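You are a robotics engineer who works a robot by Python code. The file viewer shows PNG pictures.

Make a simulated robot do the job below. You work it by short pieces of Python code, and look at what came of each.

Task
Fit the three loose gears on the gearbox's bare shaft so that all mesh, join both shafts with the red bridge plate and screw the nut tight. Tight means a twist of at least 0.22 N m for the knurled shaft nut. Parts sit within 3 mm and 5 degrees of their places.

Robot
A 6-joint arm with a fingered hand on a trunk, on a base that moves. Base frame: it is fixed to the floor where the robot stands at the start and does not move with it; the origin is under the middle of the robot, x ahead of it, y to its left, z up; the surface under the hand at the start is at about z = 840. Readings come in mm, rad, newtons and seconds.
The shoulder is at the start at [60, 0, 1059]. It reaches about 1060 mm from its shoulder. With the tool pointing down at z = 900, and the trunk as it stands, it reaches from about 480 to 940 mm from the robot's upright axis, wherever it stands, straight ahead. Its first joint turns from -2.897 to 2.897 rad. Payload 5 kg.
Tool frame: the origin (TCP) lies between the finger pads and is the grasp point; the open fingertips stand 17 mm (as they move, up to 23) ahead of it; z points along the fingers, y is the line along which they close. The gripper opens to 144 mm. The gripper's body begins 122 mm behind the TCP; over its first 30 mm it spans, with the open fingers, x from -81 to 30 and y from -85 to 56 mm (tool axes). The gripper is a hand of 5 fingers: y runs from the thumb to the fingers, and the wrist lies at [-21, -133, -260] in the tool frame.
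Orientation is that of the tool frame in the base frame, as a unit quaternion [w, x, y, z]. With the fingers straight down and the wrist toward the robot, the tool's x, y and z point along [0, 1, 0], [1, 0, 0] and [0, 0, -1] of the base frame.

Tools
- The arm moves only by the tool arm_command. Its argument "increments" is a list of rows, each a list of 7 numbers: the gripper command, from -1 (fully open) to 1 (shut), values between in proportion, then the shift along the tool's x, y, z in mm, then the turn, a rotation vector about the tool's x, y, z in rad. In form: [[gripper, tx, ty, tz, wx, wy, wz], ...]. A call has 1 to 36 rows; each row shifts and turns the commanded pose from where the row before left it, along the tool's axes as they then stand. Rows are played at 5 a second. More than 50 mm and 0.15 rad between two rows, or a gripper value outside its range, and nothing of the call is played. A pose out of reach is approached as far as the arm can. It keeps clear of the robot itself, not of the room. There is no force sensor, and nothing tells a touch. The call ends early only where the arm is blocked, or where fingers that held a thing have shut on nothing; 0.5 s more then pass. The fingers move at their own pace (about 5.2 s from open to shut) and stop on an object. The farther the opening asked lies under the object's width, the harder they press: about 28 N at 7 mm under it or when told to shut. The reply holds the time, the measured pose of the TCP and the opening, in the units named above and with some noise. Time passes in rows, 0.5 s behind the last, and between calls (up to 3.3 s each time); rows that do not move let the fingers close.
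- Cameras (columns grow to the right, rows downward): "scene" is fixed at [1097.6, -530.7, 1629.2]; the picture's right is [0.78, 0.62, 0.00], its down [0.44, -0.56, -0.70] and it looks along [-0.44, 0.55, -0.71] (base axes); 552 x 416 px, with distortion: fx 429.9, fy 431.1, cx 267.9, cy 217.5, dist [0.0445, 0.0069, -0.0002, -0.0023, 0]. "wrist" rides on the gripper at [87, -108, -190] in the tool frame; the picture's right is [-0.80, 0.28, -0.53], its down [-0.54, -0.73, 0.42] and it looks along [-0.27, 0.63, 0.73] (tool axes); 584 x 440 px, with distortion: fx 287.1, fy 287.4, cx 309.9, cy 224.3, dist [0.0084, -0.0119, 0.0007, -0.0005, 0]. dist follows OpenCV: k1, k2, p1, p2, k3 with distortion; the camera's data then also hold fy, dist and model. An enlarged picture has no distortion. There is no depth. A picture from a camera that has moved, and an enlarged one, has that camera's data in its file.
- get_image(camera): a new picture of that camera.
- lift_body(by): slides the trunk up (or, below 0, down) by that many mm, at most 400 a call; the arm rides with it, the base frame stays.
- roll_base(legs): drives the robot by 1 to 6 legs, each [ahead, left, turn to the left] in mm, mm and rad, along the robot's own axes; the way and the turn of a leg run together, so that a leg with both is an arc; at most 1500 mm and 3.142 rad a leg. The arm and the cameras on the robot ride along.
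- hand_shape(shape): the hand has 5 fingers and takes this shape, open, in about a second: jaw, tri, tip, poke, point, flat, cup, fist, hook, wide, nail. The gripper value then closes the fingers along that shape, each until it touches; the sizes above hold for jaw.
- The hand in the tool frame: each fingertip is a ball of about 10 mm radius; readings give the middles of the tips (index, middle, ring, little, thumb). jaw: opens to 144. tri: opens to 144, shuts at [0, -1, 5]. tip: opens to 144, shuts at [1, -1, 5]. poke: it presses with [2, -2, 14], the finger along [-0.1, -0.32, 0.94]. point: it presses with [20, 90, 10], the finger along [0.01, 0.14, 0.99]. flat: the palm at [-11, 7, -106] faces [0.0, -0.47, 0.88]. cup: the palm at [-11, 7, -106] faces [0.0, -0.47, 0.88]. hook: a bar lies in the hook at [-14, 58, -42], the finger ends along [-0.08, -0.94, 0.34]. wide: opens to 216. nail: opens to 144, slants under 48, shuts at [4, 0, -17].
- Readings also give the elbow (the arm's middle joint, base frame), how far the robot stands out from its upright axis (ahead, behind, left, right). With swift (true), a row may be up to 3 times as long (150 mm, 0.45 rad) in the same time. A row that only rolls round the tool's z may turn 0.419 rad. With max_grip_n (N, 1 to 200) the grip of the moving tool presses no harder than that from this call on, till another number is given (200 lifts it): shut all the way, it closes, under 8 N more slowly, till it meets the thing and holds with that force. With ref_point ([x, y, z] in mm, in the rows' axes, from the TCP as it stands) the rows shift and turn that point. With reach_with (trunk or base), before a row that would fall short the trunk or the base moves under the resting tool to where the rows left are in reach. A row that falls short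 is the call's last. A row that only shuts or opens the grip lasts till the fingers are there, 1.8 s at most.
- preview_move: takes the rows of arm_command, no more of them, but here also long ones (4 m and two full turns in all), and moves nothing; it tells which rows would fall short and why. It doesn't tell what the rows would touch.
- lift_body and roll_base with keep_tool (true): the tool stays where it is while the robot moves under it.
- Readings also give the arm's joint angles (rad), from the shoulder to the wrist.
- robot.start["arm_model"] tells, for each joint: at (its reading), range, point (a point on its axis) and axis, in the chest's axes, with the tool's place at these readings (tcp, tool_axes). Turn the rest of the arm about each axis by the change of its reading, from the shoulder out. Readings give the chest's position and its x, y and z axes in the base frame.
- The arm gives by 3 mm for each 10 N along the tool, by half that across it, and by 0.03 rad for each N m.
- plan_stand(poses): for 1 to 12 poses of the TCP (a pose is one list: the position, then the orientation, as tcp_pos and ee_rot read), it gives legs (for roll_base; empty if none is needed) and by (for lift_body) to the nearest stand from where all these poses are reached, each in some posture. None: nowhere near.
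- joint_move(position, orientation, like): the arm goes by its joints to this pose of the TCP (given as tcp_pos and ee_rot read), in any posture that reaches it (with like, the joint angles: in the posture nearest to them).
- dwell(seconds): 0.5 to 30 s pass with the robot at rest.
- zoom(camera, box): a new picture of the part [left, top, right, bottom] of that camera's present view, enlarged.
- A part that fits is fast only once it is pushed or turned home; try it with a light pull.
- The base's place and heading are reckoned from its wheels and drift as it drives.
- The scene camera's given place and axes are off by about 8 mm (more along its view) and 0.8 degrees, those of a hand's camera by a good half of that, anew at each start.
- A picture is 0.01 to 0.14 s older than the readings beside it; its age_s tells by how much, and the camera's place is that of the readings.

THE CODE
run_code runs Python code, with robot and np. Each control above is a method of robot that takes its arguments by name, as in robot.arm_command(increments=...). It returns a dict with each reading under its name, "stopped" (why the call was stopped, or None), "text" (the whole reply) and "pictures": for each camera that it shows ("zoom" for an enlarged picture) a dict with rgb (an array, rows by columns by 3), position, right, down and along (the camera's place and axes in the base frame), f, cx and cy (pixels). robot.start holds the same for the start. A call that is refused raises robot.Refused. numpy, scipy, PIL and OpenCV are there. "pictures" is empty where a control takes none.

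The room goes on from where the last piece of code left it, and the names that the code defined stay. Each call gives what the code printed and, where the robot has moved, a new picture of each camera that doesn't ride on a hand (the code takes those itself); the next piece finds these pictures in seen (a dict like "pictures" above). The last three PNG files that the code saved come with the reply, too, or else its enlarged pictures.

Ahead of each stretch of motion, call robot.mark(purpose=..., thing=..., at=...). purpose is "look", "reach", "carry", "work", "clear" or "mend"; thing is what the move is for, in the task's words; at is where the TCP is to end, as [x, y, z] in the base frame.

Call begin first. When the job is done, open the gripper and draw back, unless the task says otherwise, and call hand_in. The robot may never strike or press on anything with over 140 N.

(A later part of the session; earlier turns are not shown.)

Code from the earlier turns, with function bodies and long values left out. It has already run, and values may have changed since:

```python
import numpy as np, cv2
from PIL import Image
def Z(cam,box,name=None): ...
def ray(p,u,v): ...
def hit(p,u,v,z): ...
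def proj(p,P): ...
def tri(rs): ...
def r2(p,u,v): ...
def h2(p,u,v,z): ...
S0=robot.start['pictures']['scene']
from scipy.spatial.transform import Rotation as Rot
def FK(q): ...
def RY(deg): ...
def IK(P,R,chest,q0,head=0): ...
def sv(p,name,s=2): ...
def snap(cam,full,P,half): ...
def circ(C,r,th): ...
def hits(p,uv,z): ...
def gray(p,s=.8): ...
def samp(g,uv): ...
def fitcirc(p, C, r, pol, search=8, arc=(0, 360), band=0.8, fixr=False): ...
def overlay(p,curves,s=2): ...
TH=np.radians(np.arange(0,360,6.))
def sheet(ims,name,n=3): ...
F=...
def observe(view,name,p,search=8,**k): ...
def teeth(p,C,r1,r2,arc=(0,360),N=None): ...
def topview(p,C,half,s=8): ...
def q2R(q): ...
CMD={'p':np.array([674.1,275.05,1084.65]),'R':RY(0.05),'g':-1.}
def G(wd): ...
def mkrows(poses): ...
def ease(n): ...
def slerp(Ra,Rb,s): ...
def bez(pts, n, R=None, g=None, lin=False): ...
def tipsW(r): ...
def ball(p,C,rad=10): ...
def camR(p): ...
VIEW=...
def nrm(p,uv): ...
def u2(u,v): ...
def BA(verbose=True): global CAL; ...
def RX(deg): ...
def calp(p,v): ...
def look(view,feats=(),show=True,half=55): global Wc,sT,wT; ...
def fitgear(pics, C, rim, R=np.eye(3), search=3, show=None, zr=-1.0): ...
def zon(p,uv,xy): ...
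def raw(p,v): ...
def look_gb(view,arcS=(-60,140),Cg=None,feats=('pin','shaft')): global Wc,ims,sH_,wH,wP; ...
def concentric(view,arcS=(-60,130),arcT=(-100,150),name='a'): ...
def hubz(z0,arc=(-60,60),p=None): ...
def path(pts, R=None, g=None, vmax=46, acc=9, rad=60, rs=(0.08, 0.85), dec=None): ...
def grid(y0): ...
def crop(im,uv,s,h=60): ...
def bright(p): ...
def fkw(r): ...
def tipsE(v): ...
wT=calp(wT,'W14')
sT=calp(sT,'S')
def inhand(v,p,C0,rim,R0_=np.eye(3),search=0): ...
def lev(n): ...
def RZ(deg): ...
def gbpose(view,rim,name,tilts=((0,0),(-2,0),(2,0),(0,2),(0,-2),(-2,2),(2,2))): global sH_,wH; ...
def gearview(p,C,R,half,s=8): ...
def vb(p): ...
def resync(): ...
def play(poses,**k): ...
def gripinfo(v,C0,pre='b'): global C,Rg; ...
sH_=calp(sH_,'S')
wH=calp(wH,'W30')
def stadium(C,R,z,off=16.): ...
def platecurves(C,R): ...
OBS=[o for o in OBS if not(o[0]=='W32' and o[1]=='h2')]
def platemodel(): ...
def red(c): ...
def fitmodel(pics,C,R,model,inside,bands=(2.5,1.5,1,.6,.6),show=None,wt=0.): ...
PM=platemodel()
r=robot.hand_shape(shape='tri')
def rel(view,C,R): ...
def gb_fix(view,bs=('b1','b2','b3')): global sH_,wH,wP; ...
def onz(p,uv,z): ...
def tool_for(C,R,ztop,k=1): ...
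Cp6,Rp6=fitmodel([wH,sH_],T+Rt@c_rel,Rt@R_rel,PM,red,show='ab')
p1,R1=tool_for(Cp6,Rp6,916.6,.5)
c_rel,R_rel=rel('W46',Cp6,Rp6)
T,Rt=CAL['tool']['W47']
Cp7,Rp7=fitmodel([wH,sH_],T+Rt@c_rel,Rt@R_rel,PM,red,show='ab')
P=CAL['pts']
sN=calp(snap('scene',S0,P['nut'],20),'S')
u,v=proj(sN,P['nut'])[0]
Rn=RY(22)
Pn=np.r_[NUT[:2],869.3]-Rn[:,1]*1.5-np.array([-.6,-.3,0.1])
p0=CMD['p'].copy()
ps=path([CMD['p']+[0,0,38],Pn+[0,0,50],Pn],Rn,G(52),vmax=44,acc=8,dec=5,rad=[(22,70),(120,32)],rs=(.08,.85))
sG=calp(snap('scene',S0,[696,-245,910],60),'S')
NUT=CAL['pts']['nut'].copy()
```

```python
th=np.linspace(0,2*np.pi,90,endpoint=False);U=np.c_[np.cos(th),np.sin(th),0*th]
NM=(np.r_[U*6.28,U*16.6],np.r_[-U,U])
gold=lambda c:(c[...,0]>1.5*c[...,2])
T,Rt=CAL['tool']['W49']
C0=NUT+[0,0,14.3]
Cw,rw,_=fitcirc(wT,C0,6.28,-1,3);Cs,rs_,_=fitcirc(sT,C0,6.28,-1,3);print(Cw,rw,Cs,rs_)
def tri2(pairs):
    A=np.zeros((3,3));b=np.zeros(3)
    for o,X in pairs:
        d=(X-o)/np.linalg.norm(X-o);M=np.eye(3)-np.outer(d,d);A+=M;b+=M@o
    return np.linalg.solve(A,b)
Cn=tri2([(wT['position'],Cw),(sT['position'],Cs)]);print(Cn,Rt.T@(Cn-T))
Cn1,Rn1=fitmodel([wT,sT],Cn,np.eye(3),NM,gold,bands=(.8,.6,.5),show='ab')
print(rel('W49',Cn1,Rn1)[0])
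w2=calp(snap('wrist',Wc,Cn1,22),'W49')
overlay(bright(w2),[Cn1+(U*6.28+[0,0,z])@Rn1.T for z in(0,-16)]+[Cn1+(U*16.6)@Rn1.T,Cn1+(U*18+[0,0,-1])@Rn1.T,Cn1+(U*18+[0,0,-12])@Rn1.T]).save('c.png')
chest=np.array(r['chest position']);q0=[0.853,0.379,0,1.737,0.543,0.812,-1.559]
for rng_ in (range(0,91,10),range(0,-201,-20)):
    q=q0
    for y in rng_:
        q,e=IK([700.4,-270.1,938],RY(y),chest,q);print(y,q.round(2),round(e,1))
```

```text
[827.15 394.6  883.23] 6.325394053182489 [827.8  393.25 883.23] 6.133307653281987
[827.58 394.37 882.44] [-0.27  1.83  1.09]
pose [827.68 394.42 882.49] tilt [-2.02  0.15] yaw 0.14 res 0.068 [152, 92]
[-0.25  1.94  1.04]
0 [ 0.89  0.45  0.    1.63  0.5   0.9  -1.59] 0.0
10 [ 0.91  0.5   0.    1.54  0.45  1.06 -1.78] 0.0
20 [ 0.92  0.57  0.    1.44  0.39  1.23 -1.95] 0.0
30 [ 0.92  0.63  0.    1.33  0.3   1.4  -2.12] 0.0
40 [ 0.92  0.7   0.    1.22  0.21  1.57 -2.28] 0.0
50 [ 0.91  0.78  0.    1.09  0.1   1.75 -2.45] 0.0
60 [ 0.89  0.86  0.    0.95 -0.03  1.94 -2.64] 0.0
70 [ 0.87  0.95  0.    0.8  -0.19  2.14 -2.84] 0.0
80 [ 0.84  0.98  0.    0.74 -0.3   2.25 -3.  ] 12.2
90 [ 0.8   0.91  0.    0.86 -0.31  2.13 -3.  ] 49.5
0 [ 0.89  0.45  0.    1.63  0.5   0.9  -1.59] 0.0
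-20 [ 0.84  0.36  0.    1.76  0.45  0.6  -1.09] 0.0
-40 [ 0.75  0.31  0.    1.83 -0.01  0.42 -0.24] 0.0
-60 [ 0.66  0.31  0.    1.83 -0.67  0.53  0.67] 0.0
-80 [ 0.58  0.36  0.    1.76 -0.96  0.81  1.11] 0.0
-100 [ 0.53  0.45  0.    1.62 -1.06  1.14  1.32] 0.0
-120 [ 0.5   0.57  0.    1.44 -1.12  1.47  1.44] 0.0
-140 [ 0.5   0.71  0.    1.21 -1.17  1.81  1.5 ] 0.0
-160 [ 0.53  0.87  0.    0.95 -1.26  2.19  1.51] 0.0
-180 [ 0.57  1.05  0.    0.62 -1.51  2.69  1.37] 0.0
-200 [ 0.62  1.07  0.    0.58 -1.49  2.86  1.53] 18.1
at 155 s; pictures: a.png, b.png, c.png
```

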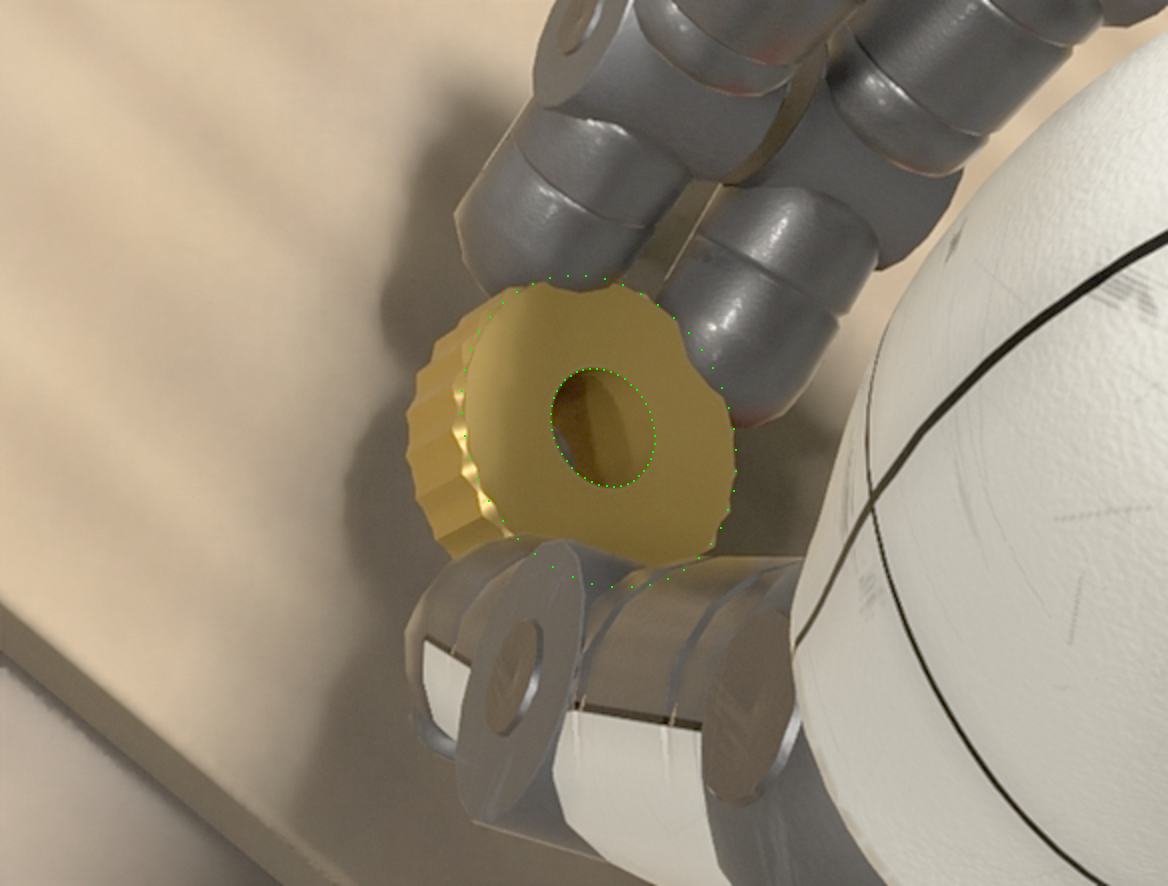

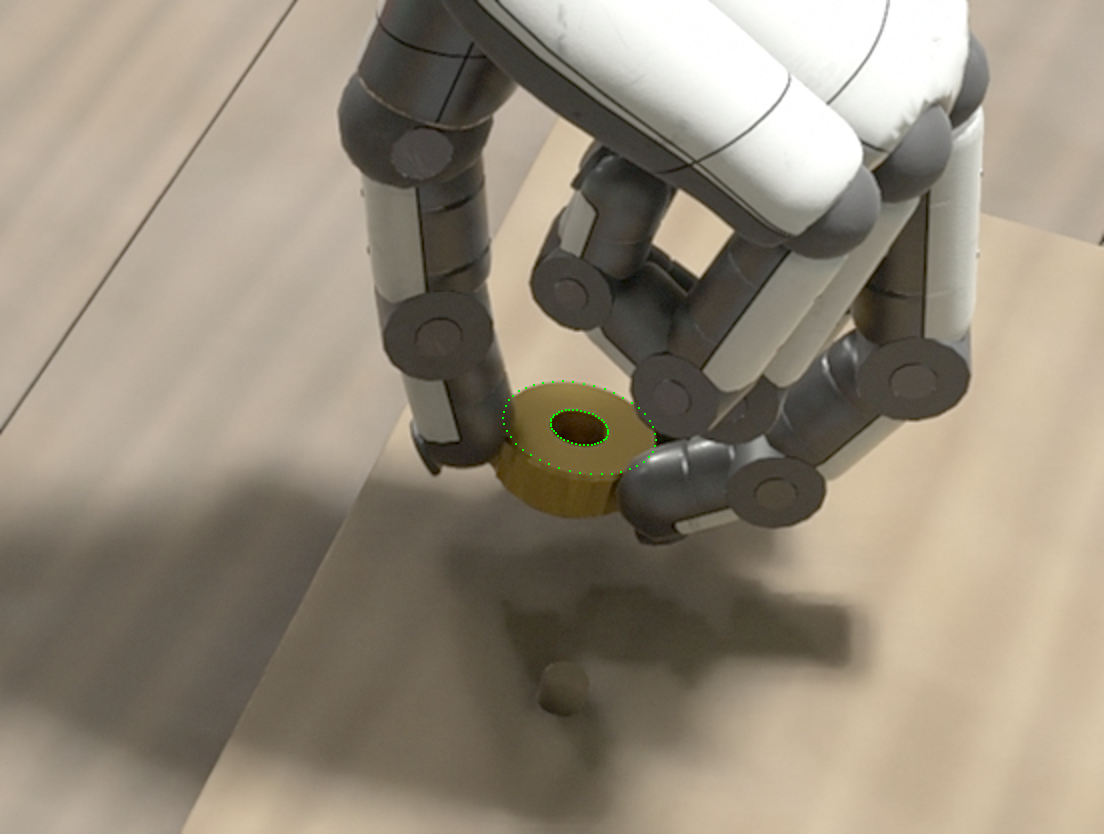

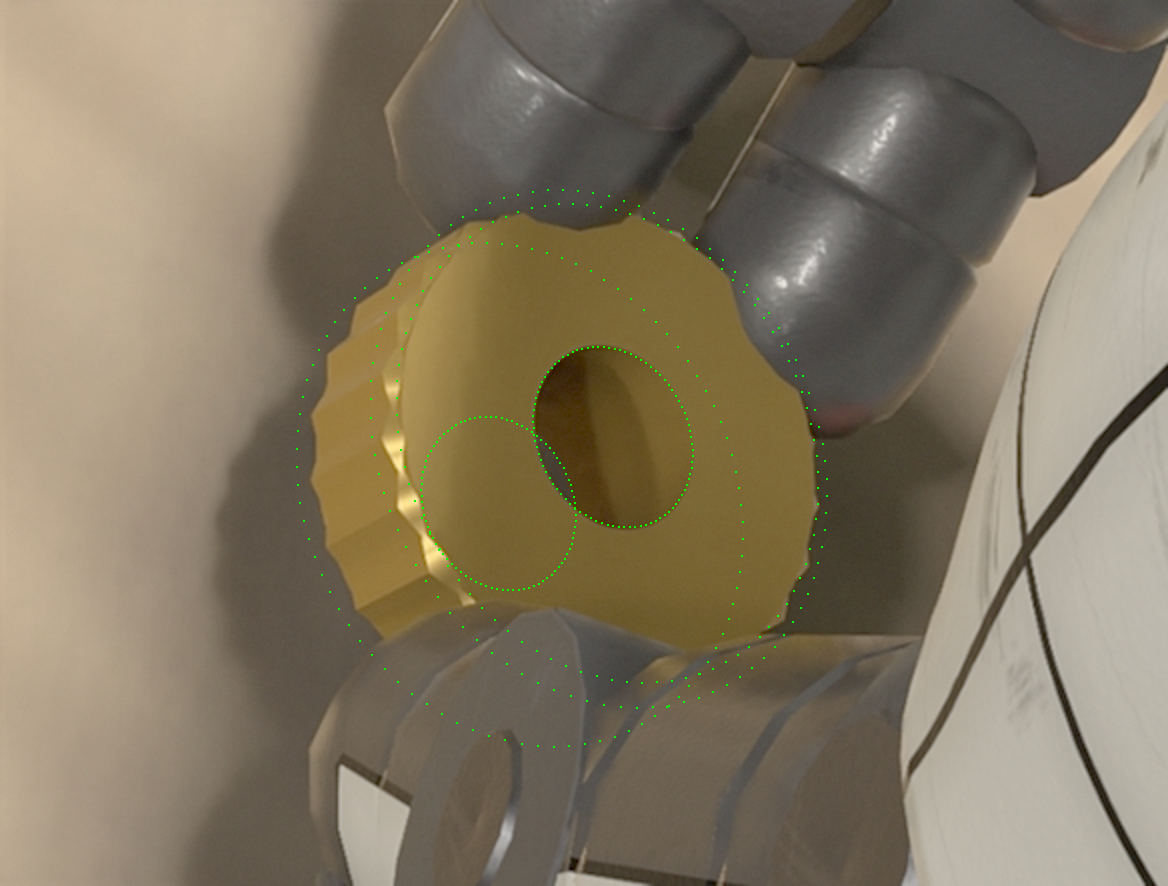

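```python
w1=calp([o for o in OBS if o[0]=='W48'][0][2],'W48')
def cropc(p,C,mm=24,n=1000):
    u,v=proj(p,C)[0];h=mm*p['f']/np.linalg.norm(p['position']-C)
    q=dict(p);k=n/(2*h);q['rgb']=np.array(Image.fromarray(p['rgb']).transform((n,n),Image.EXTENT,(u+.5-h,v+.5-h,u+.5+h,v+.5+h),Image.BICUBIC));q['f']=p['f']*k;q['cx']=(p['cx']-u+h)*k-.5;q['cy']=(p['cy']-v+h)*k-.5
    if 'fy' in q and q['fy']:q['fy']=q['f']
    return q
q1=cropc(w1,NUT-[0,0,5],22);q2=cropc(w2,Cn1-[0,0,5],22)
sv(bright(q1),'a',1);sv(bright(q2),'b',1)
print(fitmodel([w1,sN],NUT,np.eye(3),NM,gold,bands=(.8,.6,.5))[0])
```

```text
pose [826.82 394.72 869.06] tilt [-0.83  0.6 ] yaw 0.2 res 0.083 [171, 114]
[826.82 394.72 869.06]
at 155 s; pictures: a.png, b.png
```

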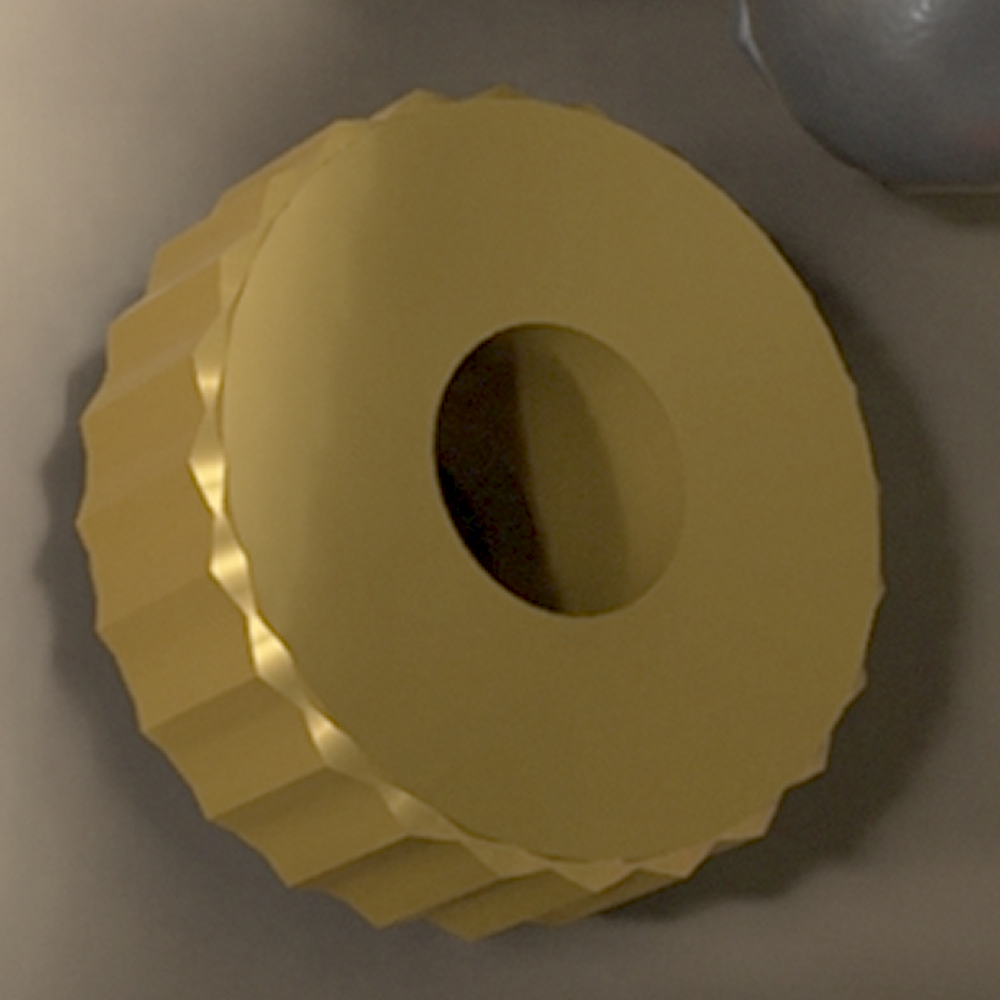

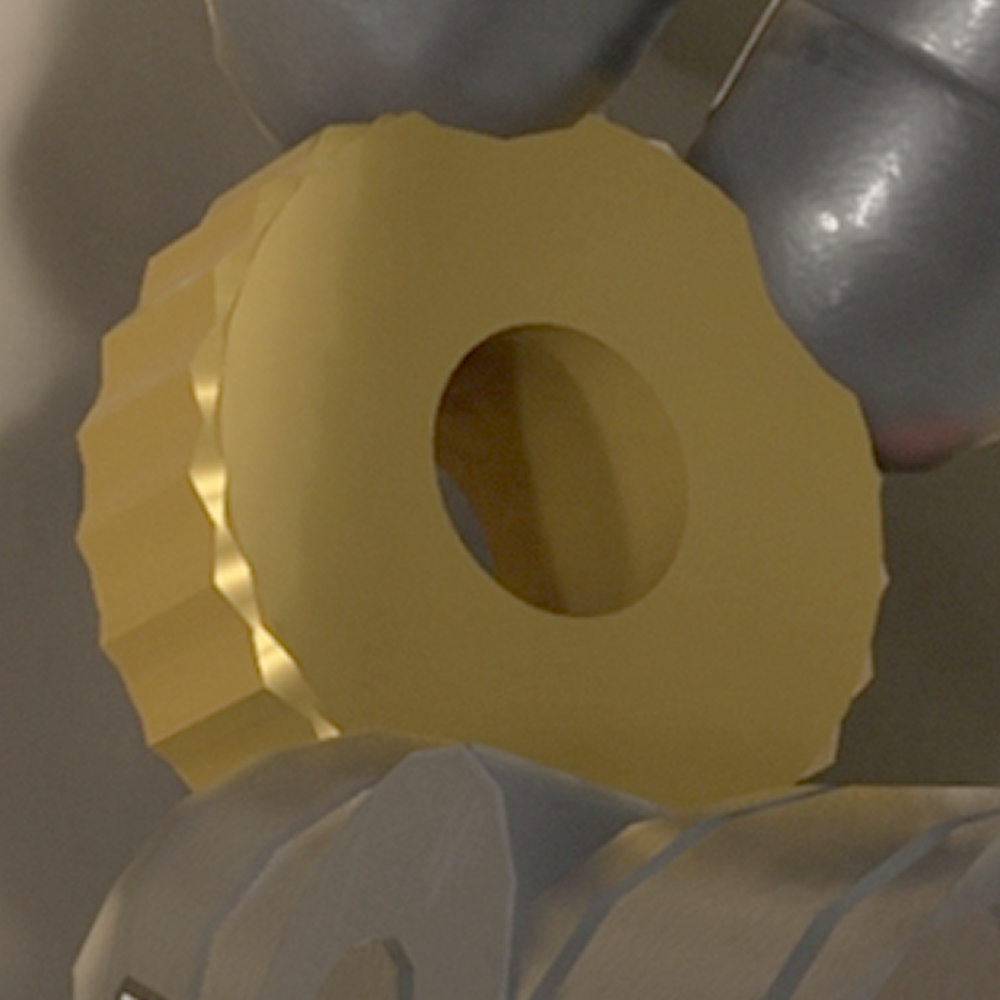

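```python
n_rel=np.array([-.25,1.9,1.05]);SH=CAL['pts']['shaft'].copy()
R45=RY(45);Ph=np.r_[SH[:2],SH[2]+16+4]-R45@n_rel-np.array([-.5,-.2,.4])
robot.mark(purpose='carry',thing='knurled shaft nut',at=[float(Ph[0]),float(Ph[1]),944.])
ps=path([CMD['p']+[-3,-12,30],Ph+[10,50,16],Ph],R45,vmax=36,acc=6,dec=4.5,rad=[(25,90),(120,45)]);print(len(ps))
pr=robot.preview_move(increments=mkrows(ps));print(pr['text'][:300])
play(ps)
look_gb('W50')
sv(bright(wH),'a',2); sv(bright(sH_),'b',2); sv(Wc,'c',2)
```

```text
27
every row is in reach
fingertips at the last pose, as now bent (base frame): [[705.0, -248.0, 945.0], [723.0, -266.0, 946.0], [720.0, -301.0, 1044.0], [730.0, -314.0, 1051.0], [683.0, -288.0, 947.0]]
stopped None t 161.7 tcp [698.6, -271.4, 950.5] err [-0.84 -0.29  0.08] rot err deg [-0.21  0.09 -0.18] w 22.8
 tips [[12.1, 20.6, 5.6], [-13.6, 20.9, 5.0], [0.0, -22.5, 4.3]] q [0.915, 0.724, 0.0, 1.15, 0.141, 1.676, -2.36] chest [151.5, 148.1, 1058.7]
at 162 s; pictures: scene, a.png, b.png, c.png
```

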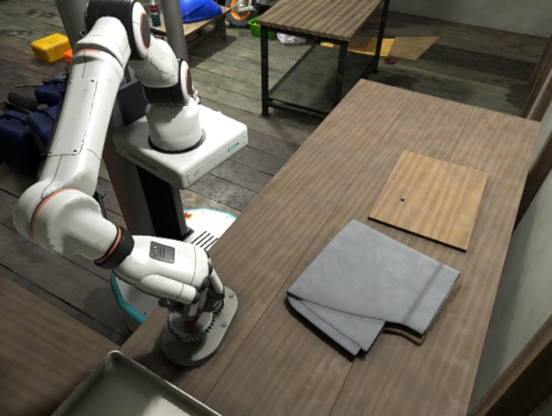

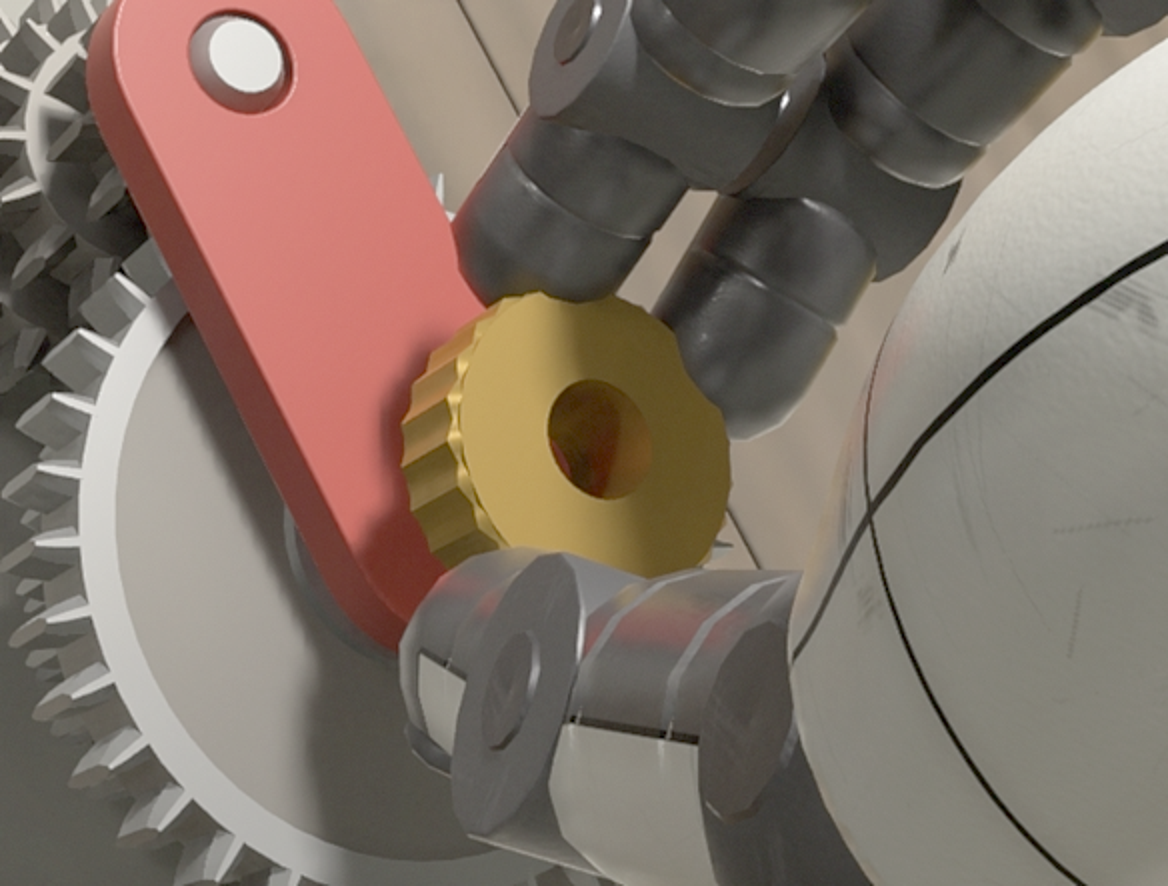

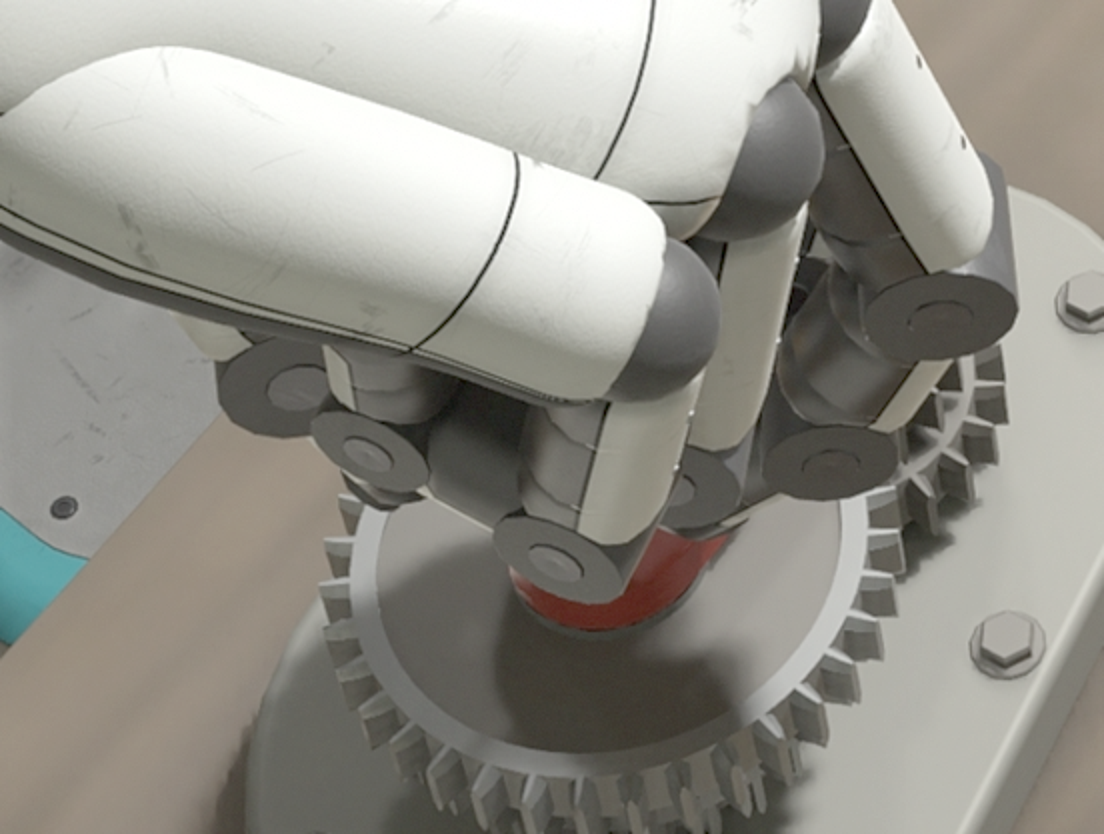

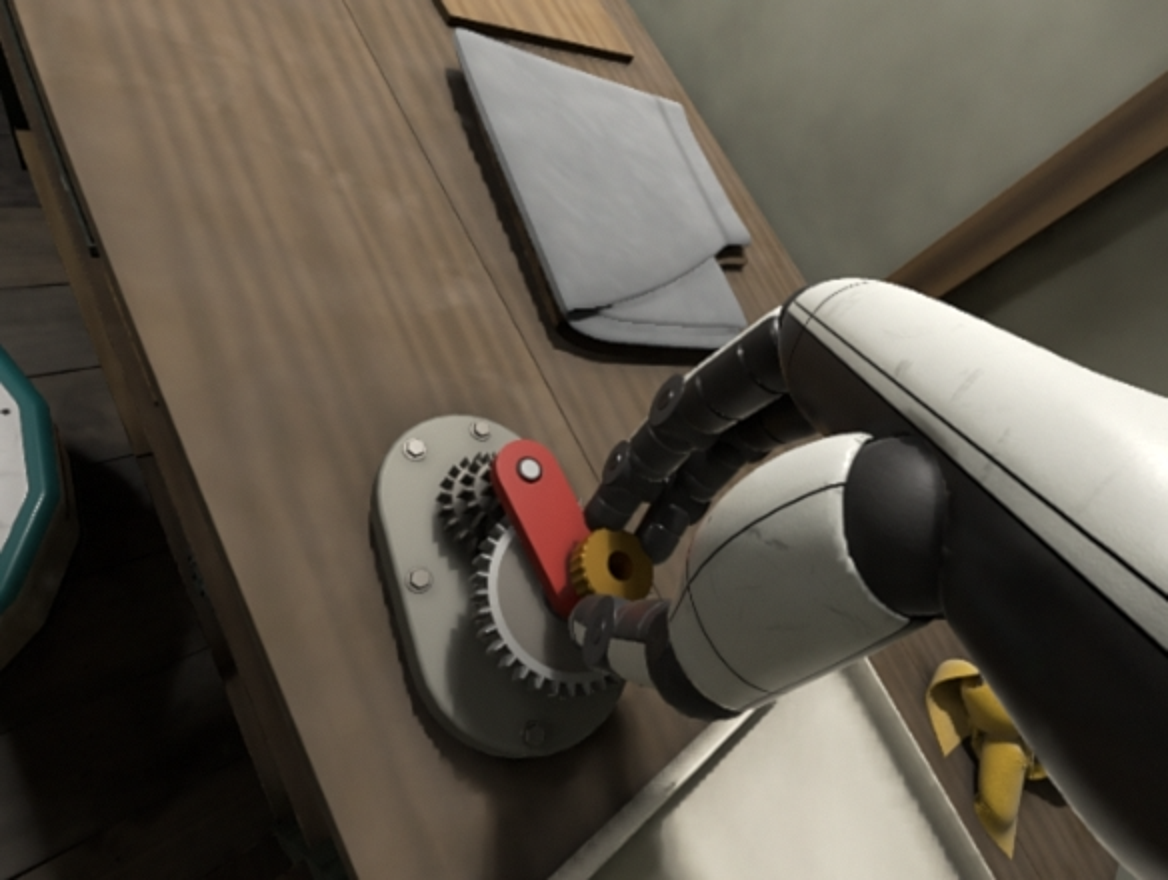

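```python
ims=gb_fix('W50',('b1','b2','b3','pin'));sheet(ims,'c',2)
T,Rt=CAL['tool']['W50'];SH=CAL['pts']['shaft']
Cg=T+Rt@n_rel
w3=calp(snap('wrist',Wc,Cg,22),'W50')
Cn2,Rn2=fitmodel([w3],Cg,np.eye(3),NM,gold,bands=(.8,.6,.5),wt=3)
print('pred',Cg-SH,'fit',Cn2-SH,fitcirc(w3,Cg,6.28,-1,1,arc=(30,240))[0]-SH)
Cx,Rx_=fitmodel([calp(w2,'W49')],Cn1,np.eye(3),NM,gold,bands=(.8,.6,.5),wt=3);print('mono bias before',Cx-Cn1, rel('W49',Cx,Rx_)[0],rel('W50',Cn2,Rn2)[0])
print('rim',fitcirc(wH,np.r_[SH[:2],908.3],40.3,1,1,arc=(120,250)),fitcirc(sH_,np.r_[SH[:2],908.3],40.3,1,1,arc=(-130,60)),SH)
q3=cropc(w3,Cg-[0,0,5],22);sv(bright(q3),'a',1)
overlay(bright(wH),[circ(np.r_[SH[:2],z],rr,TH) for z,rr in((908.3,40.3),(909.3,16),(918.6,15.8),(929.9,4.95))]+[circ(Cg,6.28,TH)]).save('b.png')
```

```text
W50 b1 [ 670.16 -172.39  861.18] 6.19 0.232
W50 b2 [ 708.05 -166.28  861.28] 6.65 0.1
W50 b3 [ 651.79 -239.01  860.89] 6.49 0.092
W50 pin [ 694.25 -213.6   920.86] 4.56 0.022
tool est [ 697.81 -271.53  950.65] [-1.64 -0.42  0.23]
pose [1196.08 -214.6   262.24] tilt [-0. -0.] yaw -77.19 res nan [0]
pred [-1.12 -0.6  19.62] fit [ 495.62   55.17 -667.74] [-1.21 -0.37 19.62]
pose [ 2573.03  -138.33 -1602.11] tilt [-0. -0.] yaw -108.37 res nan [0]
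mono bias before [ 1745.36  -532.75 -2484.59] [-1126.63  1434.17  2487.67] [-311.11  396.49  686.61]
rim (array([ 699.56, -269.31,  908.3 ]), np.float64(40.84782776642514), np.float64(0.022034047141350044)) (array([ 700.89, -269.6 ,  908.3 ]), np.float64(40.88960371343216), np.float64(0.05640525217765102)) [ 700.45 -269.77  929.97]
at 162 s; pictures: c.png, a.png, b.png
```

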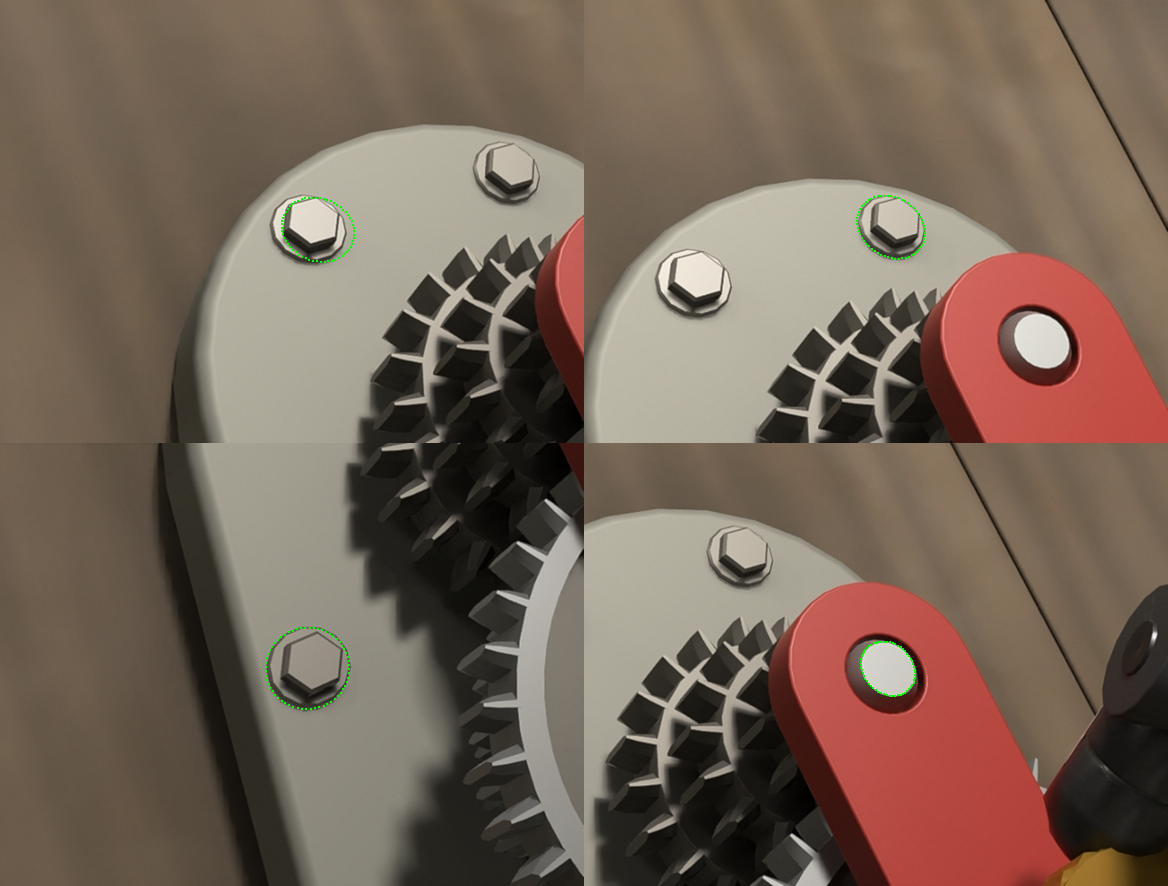

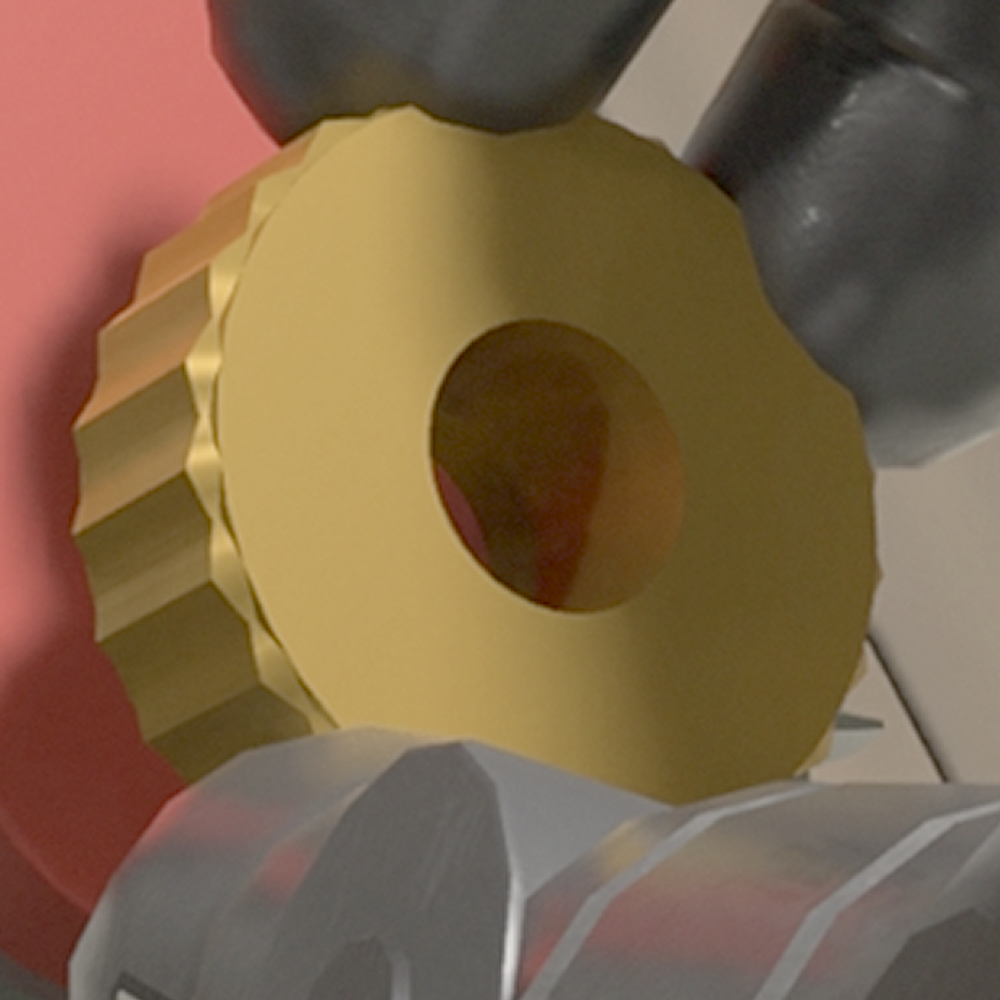

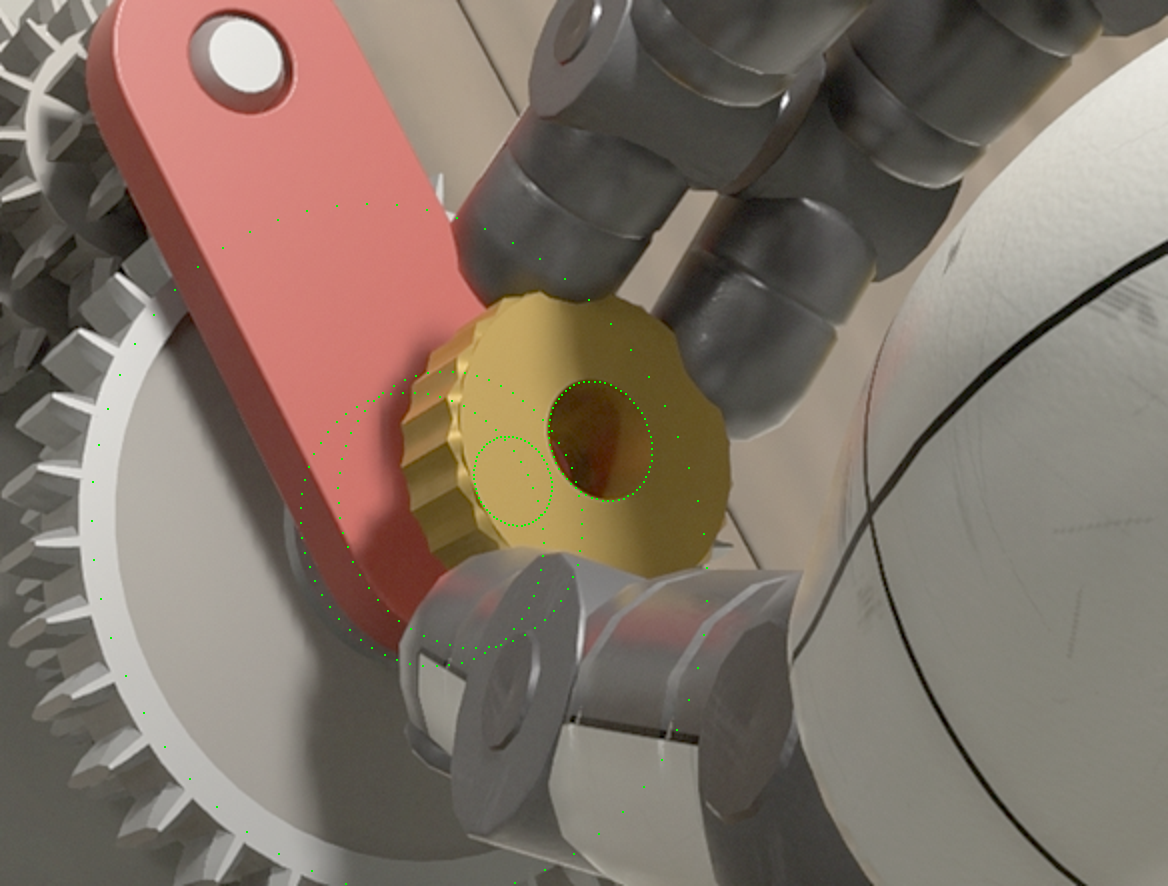

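```python
def bolt(p,C):
    g=np.log(gray(p)+20);t=np.linspace(0,2*np.pi,45,endpoint=False);best=(-9,)
    for dx in np.arange(-4,4.01,.2):
        for dy in np.arange(-4,4.01,.2):
            c=C+[dx,dy,0];s=np.clip(samp(g,proj(p,circ(c,6.9,t)))-samp(g,proj(p,circ(c,6.35,t))),-.15,.15).mean()
            if s>best[0]:best=(s,c)
    return fitcirc(p,best[1],6.55,-1,0,band=.4)
ims=[]
for i,o in enumerate(OBS):
    if o[0]=='W50' and o[1][0]=='b':
        p=o[2];C,r_,e=bolt(p,F[o[1]][0]);print(o[1],C,r_,e);OBS[i]=(o[0],o[1],p,proj(p,C)[0],o[4]);ims.append(overlay(p,[circ(C,r_,TH)],1))
sheet(ims,'a');BA(False)
wH=calp(wH,'W50');w3=calp(w3,'W50');sH_=calp(sH_,'S')
T,Rt=CAL['tool']['W50'];SH=CAL['pts']['shaft'];Cg=T+Rt@n_rel;print(T-CMD['p'],SH,CAL['pts']['pin'])
print('pred',Cg-SH,fitcirc(w3,Cg,6.28,-1,1,arc=(30,240))[0]-SH)
a=fitcirc(wH,np.r_[SH[:2],907.3],40.87,-1,1,arc=(120,250));b=fitcirc(sH_,np.r_[SH[:2],907.3],40.87,-1,1,arc=(-130,60));print(a,b)
a=fitcirc(wH,np.r_[SH[:2],907.8],40.87,1,1,arc=(120,250));b=fitcirc(sH_,np.r_[SH[:2],907.8],40.87,1,1,arc=(-130,60));print(a,b)
print(tri2([(wH['position'],a[0]),(sH_['position'],b[0])])-SH)
a=fitcirc(wH,np.r_[SH[:2],907.8],36.7,-1,1,arc=(120,250));b=fitcirc(sH_,np.r_[SH[:2],907.8],36.7,-1,1,arc=(-130,60));print(a,b)
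print(tri2([(wH['position'],a[0]),(sH_['position'],b[0])])-SH)
```

```text
b1 [ 668.45 -171.99  861.18] 6.614988045782368 0.10226403918886984
b2 [ 708.09 -166.22  861.28] 6.687745176564708 0.0934575194847942
b3 [ 651.95 -238.89  860.89] 6.591316472988198 0.08300374535829524
[-1.3  -0.49 -0.55] [ 700.52 -270.01  929.91] [ 692.31 -212.99  920.85]
pred [-0.85 -0.43 18.91] [-0.9  -0.3  18.91]
(array([ 700.16, -269.53,  907.3 ]), np.float64(40.2608173368549), np.float64(0.09504710153925089)) (array([ 699.12, -270.37,  907.3 ]), np.float64(41.45093017611474), np.float64(0.24751727252988331))
(array([ 699.8 , -269.51,  907.8 ]), np.float64(40.79473287489592), np.float64(0.021510337884983244)) (array([ 700.73, -269.68,  907.8 ]), np.float64(40.92366721785327), np.float64(0.05288125811356892))
[ -0.23   0.58 -22.9 ]
(array([ 699.79, -269.52,  907.8 ]), np.float64(36.68145272493439), np.float64(0.01457911032710868)) (array([ 700.75, -269.71,  907.8 ]), np.float64(36.798501384903396), np.float64(0.02065216920817292))
[ -0.23   0.57 -22.93]
at 162 s; pictures: a.png
```

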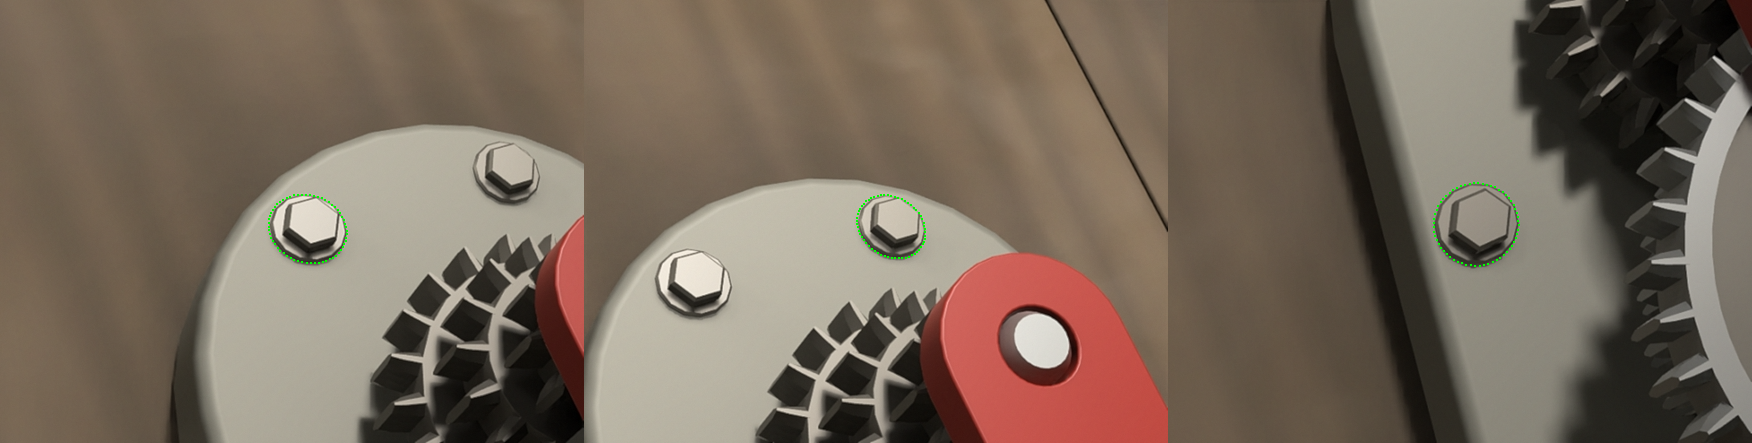

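```python
def nutlook(view,bs=('b1','b2','b3'),pin=True,arc=(30,240)):
    global Wc,wH,w3,sH_,T,Rt,SH,Cnut
    Wc=robot.get_image(camera='wrist')['pictures']['wrist'];VIEW[view]=(Wc,(CMD['p']+r['tcp_pos'])/2);ims=[]
    for n in bs:
        p=snap('wrist',Wc,F[n][0],30);C,r_,e=bolt(p,F[n][0]);OBS.append((view,n,p,proj(p,C)[0],1));ims.append(overlay(p,[circ(C,r_,TH)],1))
    if pin:ims.append(observe(view,'pin',snap('wrist',Wc,F['pin'][0],30),search=4))
    BA(False);sheet(ims,'c',2)
    T,Rt=CAL['tool'][view];SH=CAL['pts']['shaft'];Cg=T+Rt@n_rel
    wH=calp(snap('wrist',Wc,Cg-[0,0,8],42),view);w3=calp(snap('wrist',Wc,Cg-[0,0,4],22),view);sH_=calp(snap('scene',S0,Cg,30),'S')
    ya=np.degrees(np.arctan2(Rt[1,1],Rt[0,1]))
    Ch=fitcirc(w3,Cg,6.28,-1,2.4,arc=(arc[0]+ya-45,arc[1]+ya-45))[0];d=Ch-w3['position'];k=(SH[:2]-w3['position'][:2])@d[:2]/(d[:2]@d[:2]);Cnut=w3['position']+k*d
    print('tool',T,'est-cmd',T-CMD['p'],'rot err',np.degrees(Rot.from_matrix(Rt@CMD['R'].T).as_rotvec()),'| nut by hand',Cg-SH,'on axis',Cnut-SH,'top',round(Cnut[2],2),'in tool',Rt.T@(Cnut-T))
    sv(bright(wH),'a',2)
p0=CMD['p']+[.85,.4,0]
play([(p0-[0,0,d],CMD['R'],1.) for d in (.8,1.8,3,4.4,5.8,7)])
nutlook('W51')
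```

```text
stopped None t 163.4 tcp [699.8, -270.5, 942.4] err [-0.49  0.21 -1.02] rot err deg [-0.21  0.09 -0.18] w 22.4
 tips [[12.1, 20.6, 5.6], [-13.6, 20.9, 5.0], [0.0, -22.5, 4.3]] q [0.913, 0.731, 0.0, 1.159, 0.15, 1.66, -2.36] chest [151.5, 148.0, 1058.7]
W51 pin [ 693.16 -212.4   920.86] 4.53 0.023
tool [ 699.44 -270.95  942.52] est-cmd [-0.86 -0.24 -0.9 ] rot err [-0.14  0.22 -0.32] | nut by hand [ 0.51  0.09 11.43] on axis [-0.01  0.11 11.83] top 941.86 in tool [0.13 1.54 0.65]
at 163 s; pictures: scene, c.png, a.png
```

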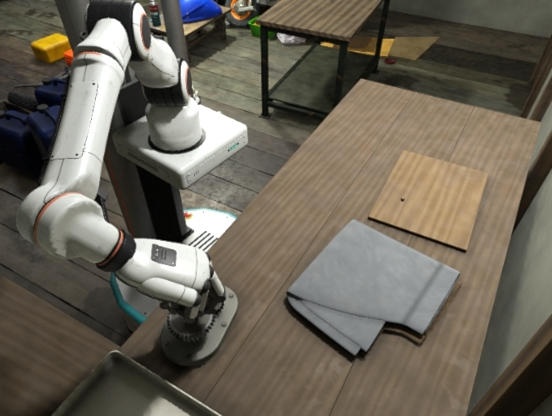

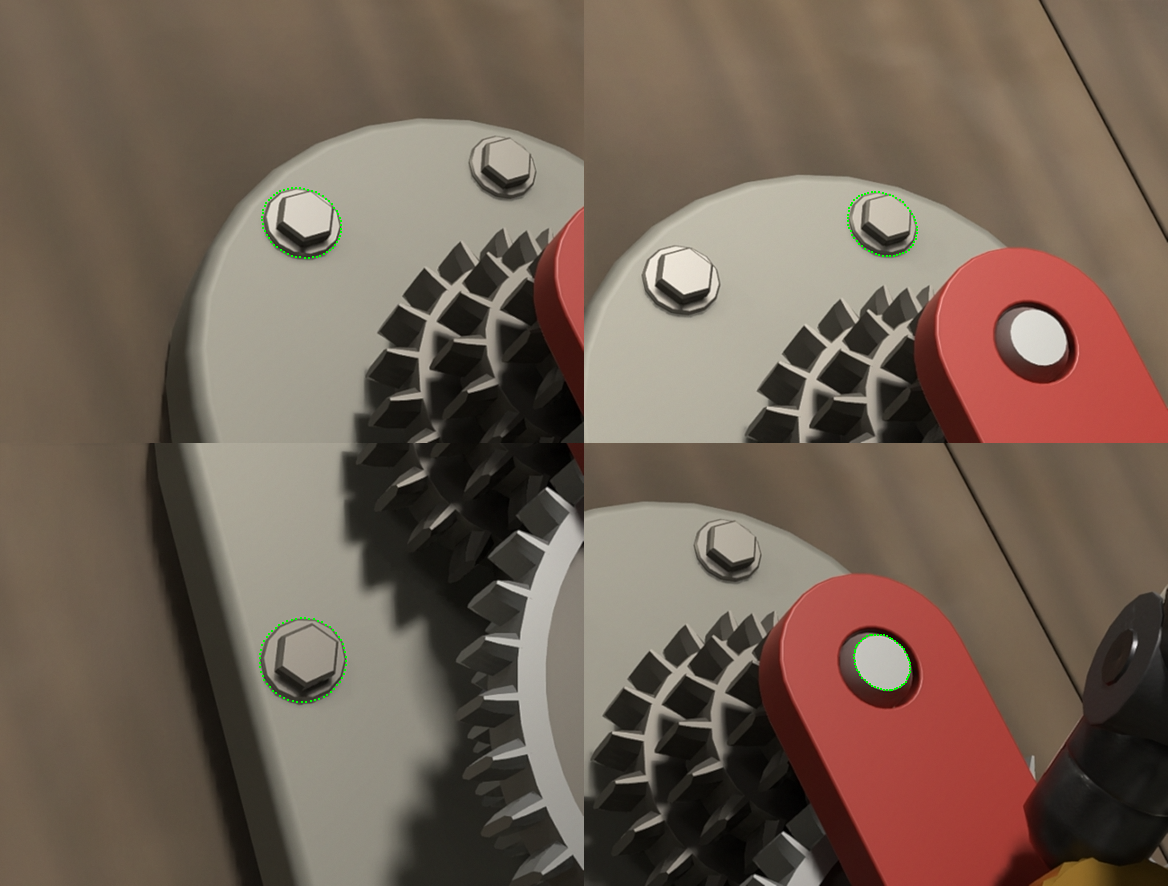

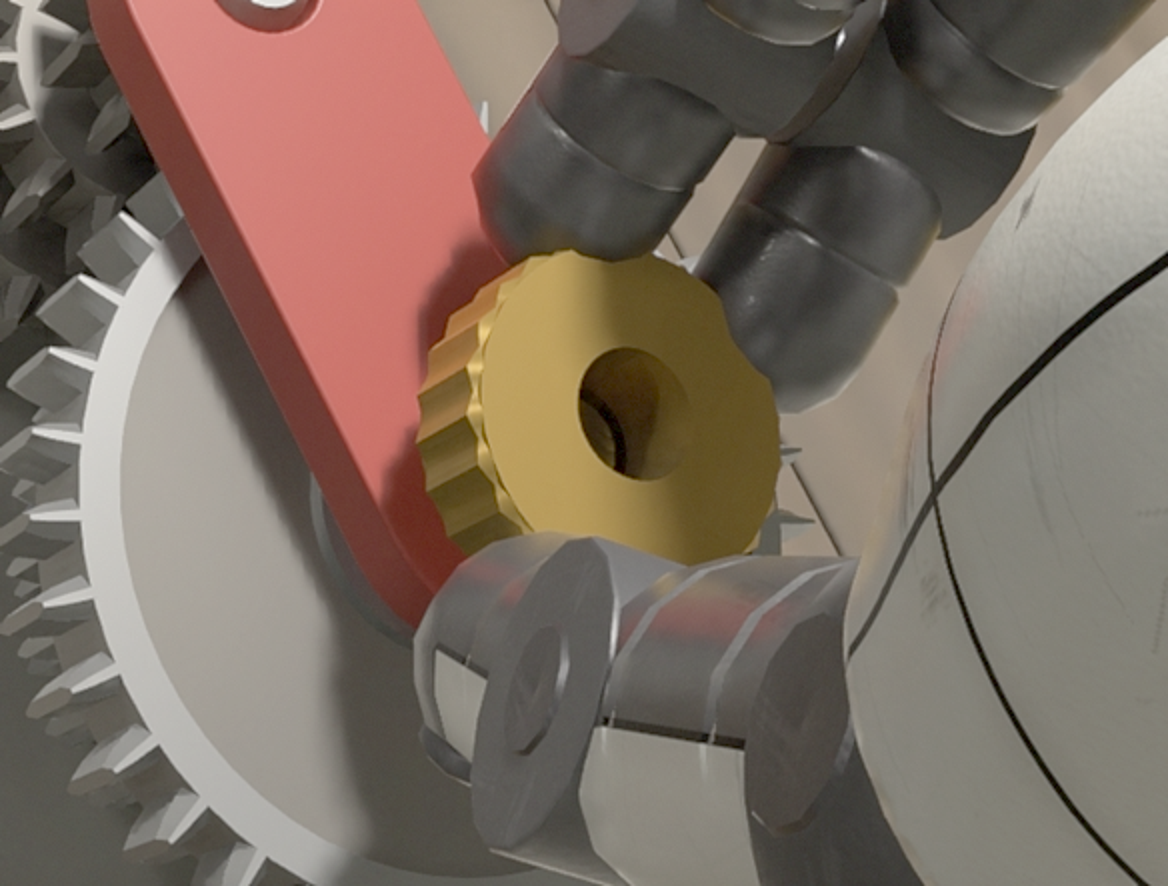

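```python
AXc=CAL['pts']['shaft'][:2].copy();n_rel=np.array([0,1.6,.8])
def offy(y): return np.array([np.interp(y,[-135,-2,45],[-.3,-.5,-1.0]),np.interp(y,[-135,-2,45],[-.2,-.2,-.3]),np.interp(y,[-135,-70,-2,45],[-.5,.3,.3,-.75])])
def npose(y,z,g):
    R=RY(y);p=np.r_[AXc-(R@n_rel)[:2],z]-offy(y);return (p,R,g)
def sweep(y0,y1,z0,z1,g,step=8.5,acc=3.):
    D=abs(y1-y0);s=np.linspace(0,D,2001);m=(s[1:]+s[:-1])/2;v=np.minimum(step,np.sqrt(2*acc*np.minimum(m,D-m)));t=np.r_[0,np.cumsum(np.diff(s)/v)];n=int(np.ceil(t[-1]))
    return [npose(y0+(y1-y0)*u,z0+(z1-z0)*u,g) for u in np.interp(np.arange(1,n+1)/n*t[-1],t,s)/D]
ps=[npose(45,941.4,1.),npose(45,940.3,1.)]+sweep(45,-135,940.0,939.0,1.)
print(len(ps),ps[0][0]-CMD['p'])
pr=robot.preview_move(increments=mkrows(ps));print(pr['text'][:200])
if 'every row is in reach' in pr['text']:
    robot.mark(purpose='work',thing='knurled shaft nut',at=[float(x) for x in ps[-1][0]])
    play(ps)
    Wc=robot.get_image(camera='wrist')['pictures']['wrist'];sv(Wc,'b',2);sv(bright(snap('wrist',Wc,[700,-270,932],42)),'a',2)
```

```text
26 [ 0.02 -0.01 -1.27]
every row is in reach
fingertips at the last pose, as now bent (base frame): [[695.0, -292.0, 935.0], [677.0, -274.0, 936.0], [680.0, -239.0, 1033.0], [670.0, -226.0, 1040.0], [717.0, -252.0, 936.0]]
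stopped None t 168.8 tcp [701.0, -269.0, 941.9] err [-0.88 -0.44  2.4 ] rot err deg [-0.26 -0.02 -0.18] w 22.7
 tips [[12.8, 21.1, 6.2], [-12.1, 21.1, 5.6], [0.0, -22.5, 4.3]] q [0.496, 0.665, 0.0, 1.276, -1.157, 1.733, 1.492] chest [151.5, 148.6, 1058.7]
at 169 s; pictures: scene, b.png, a.png
```

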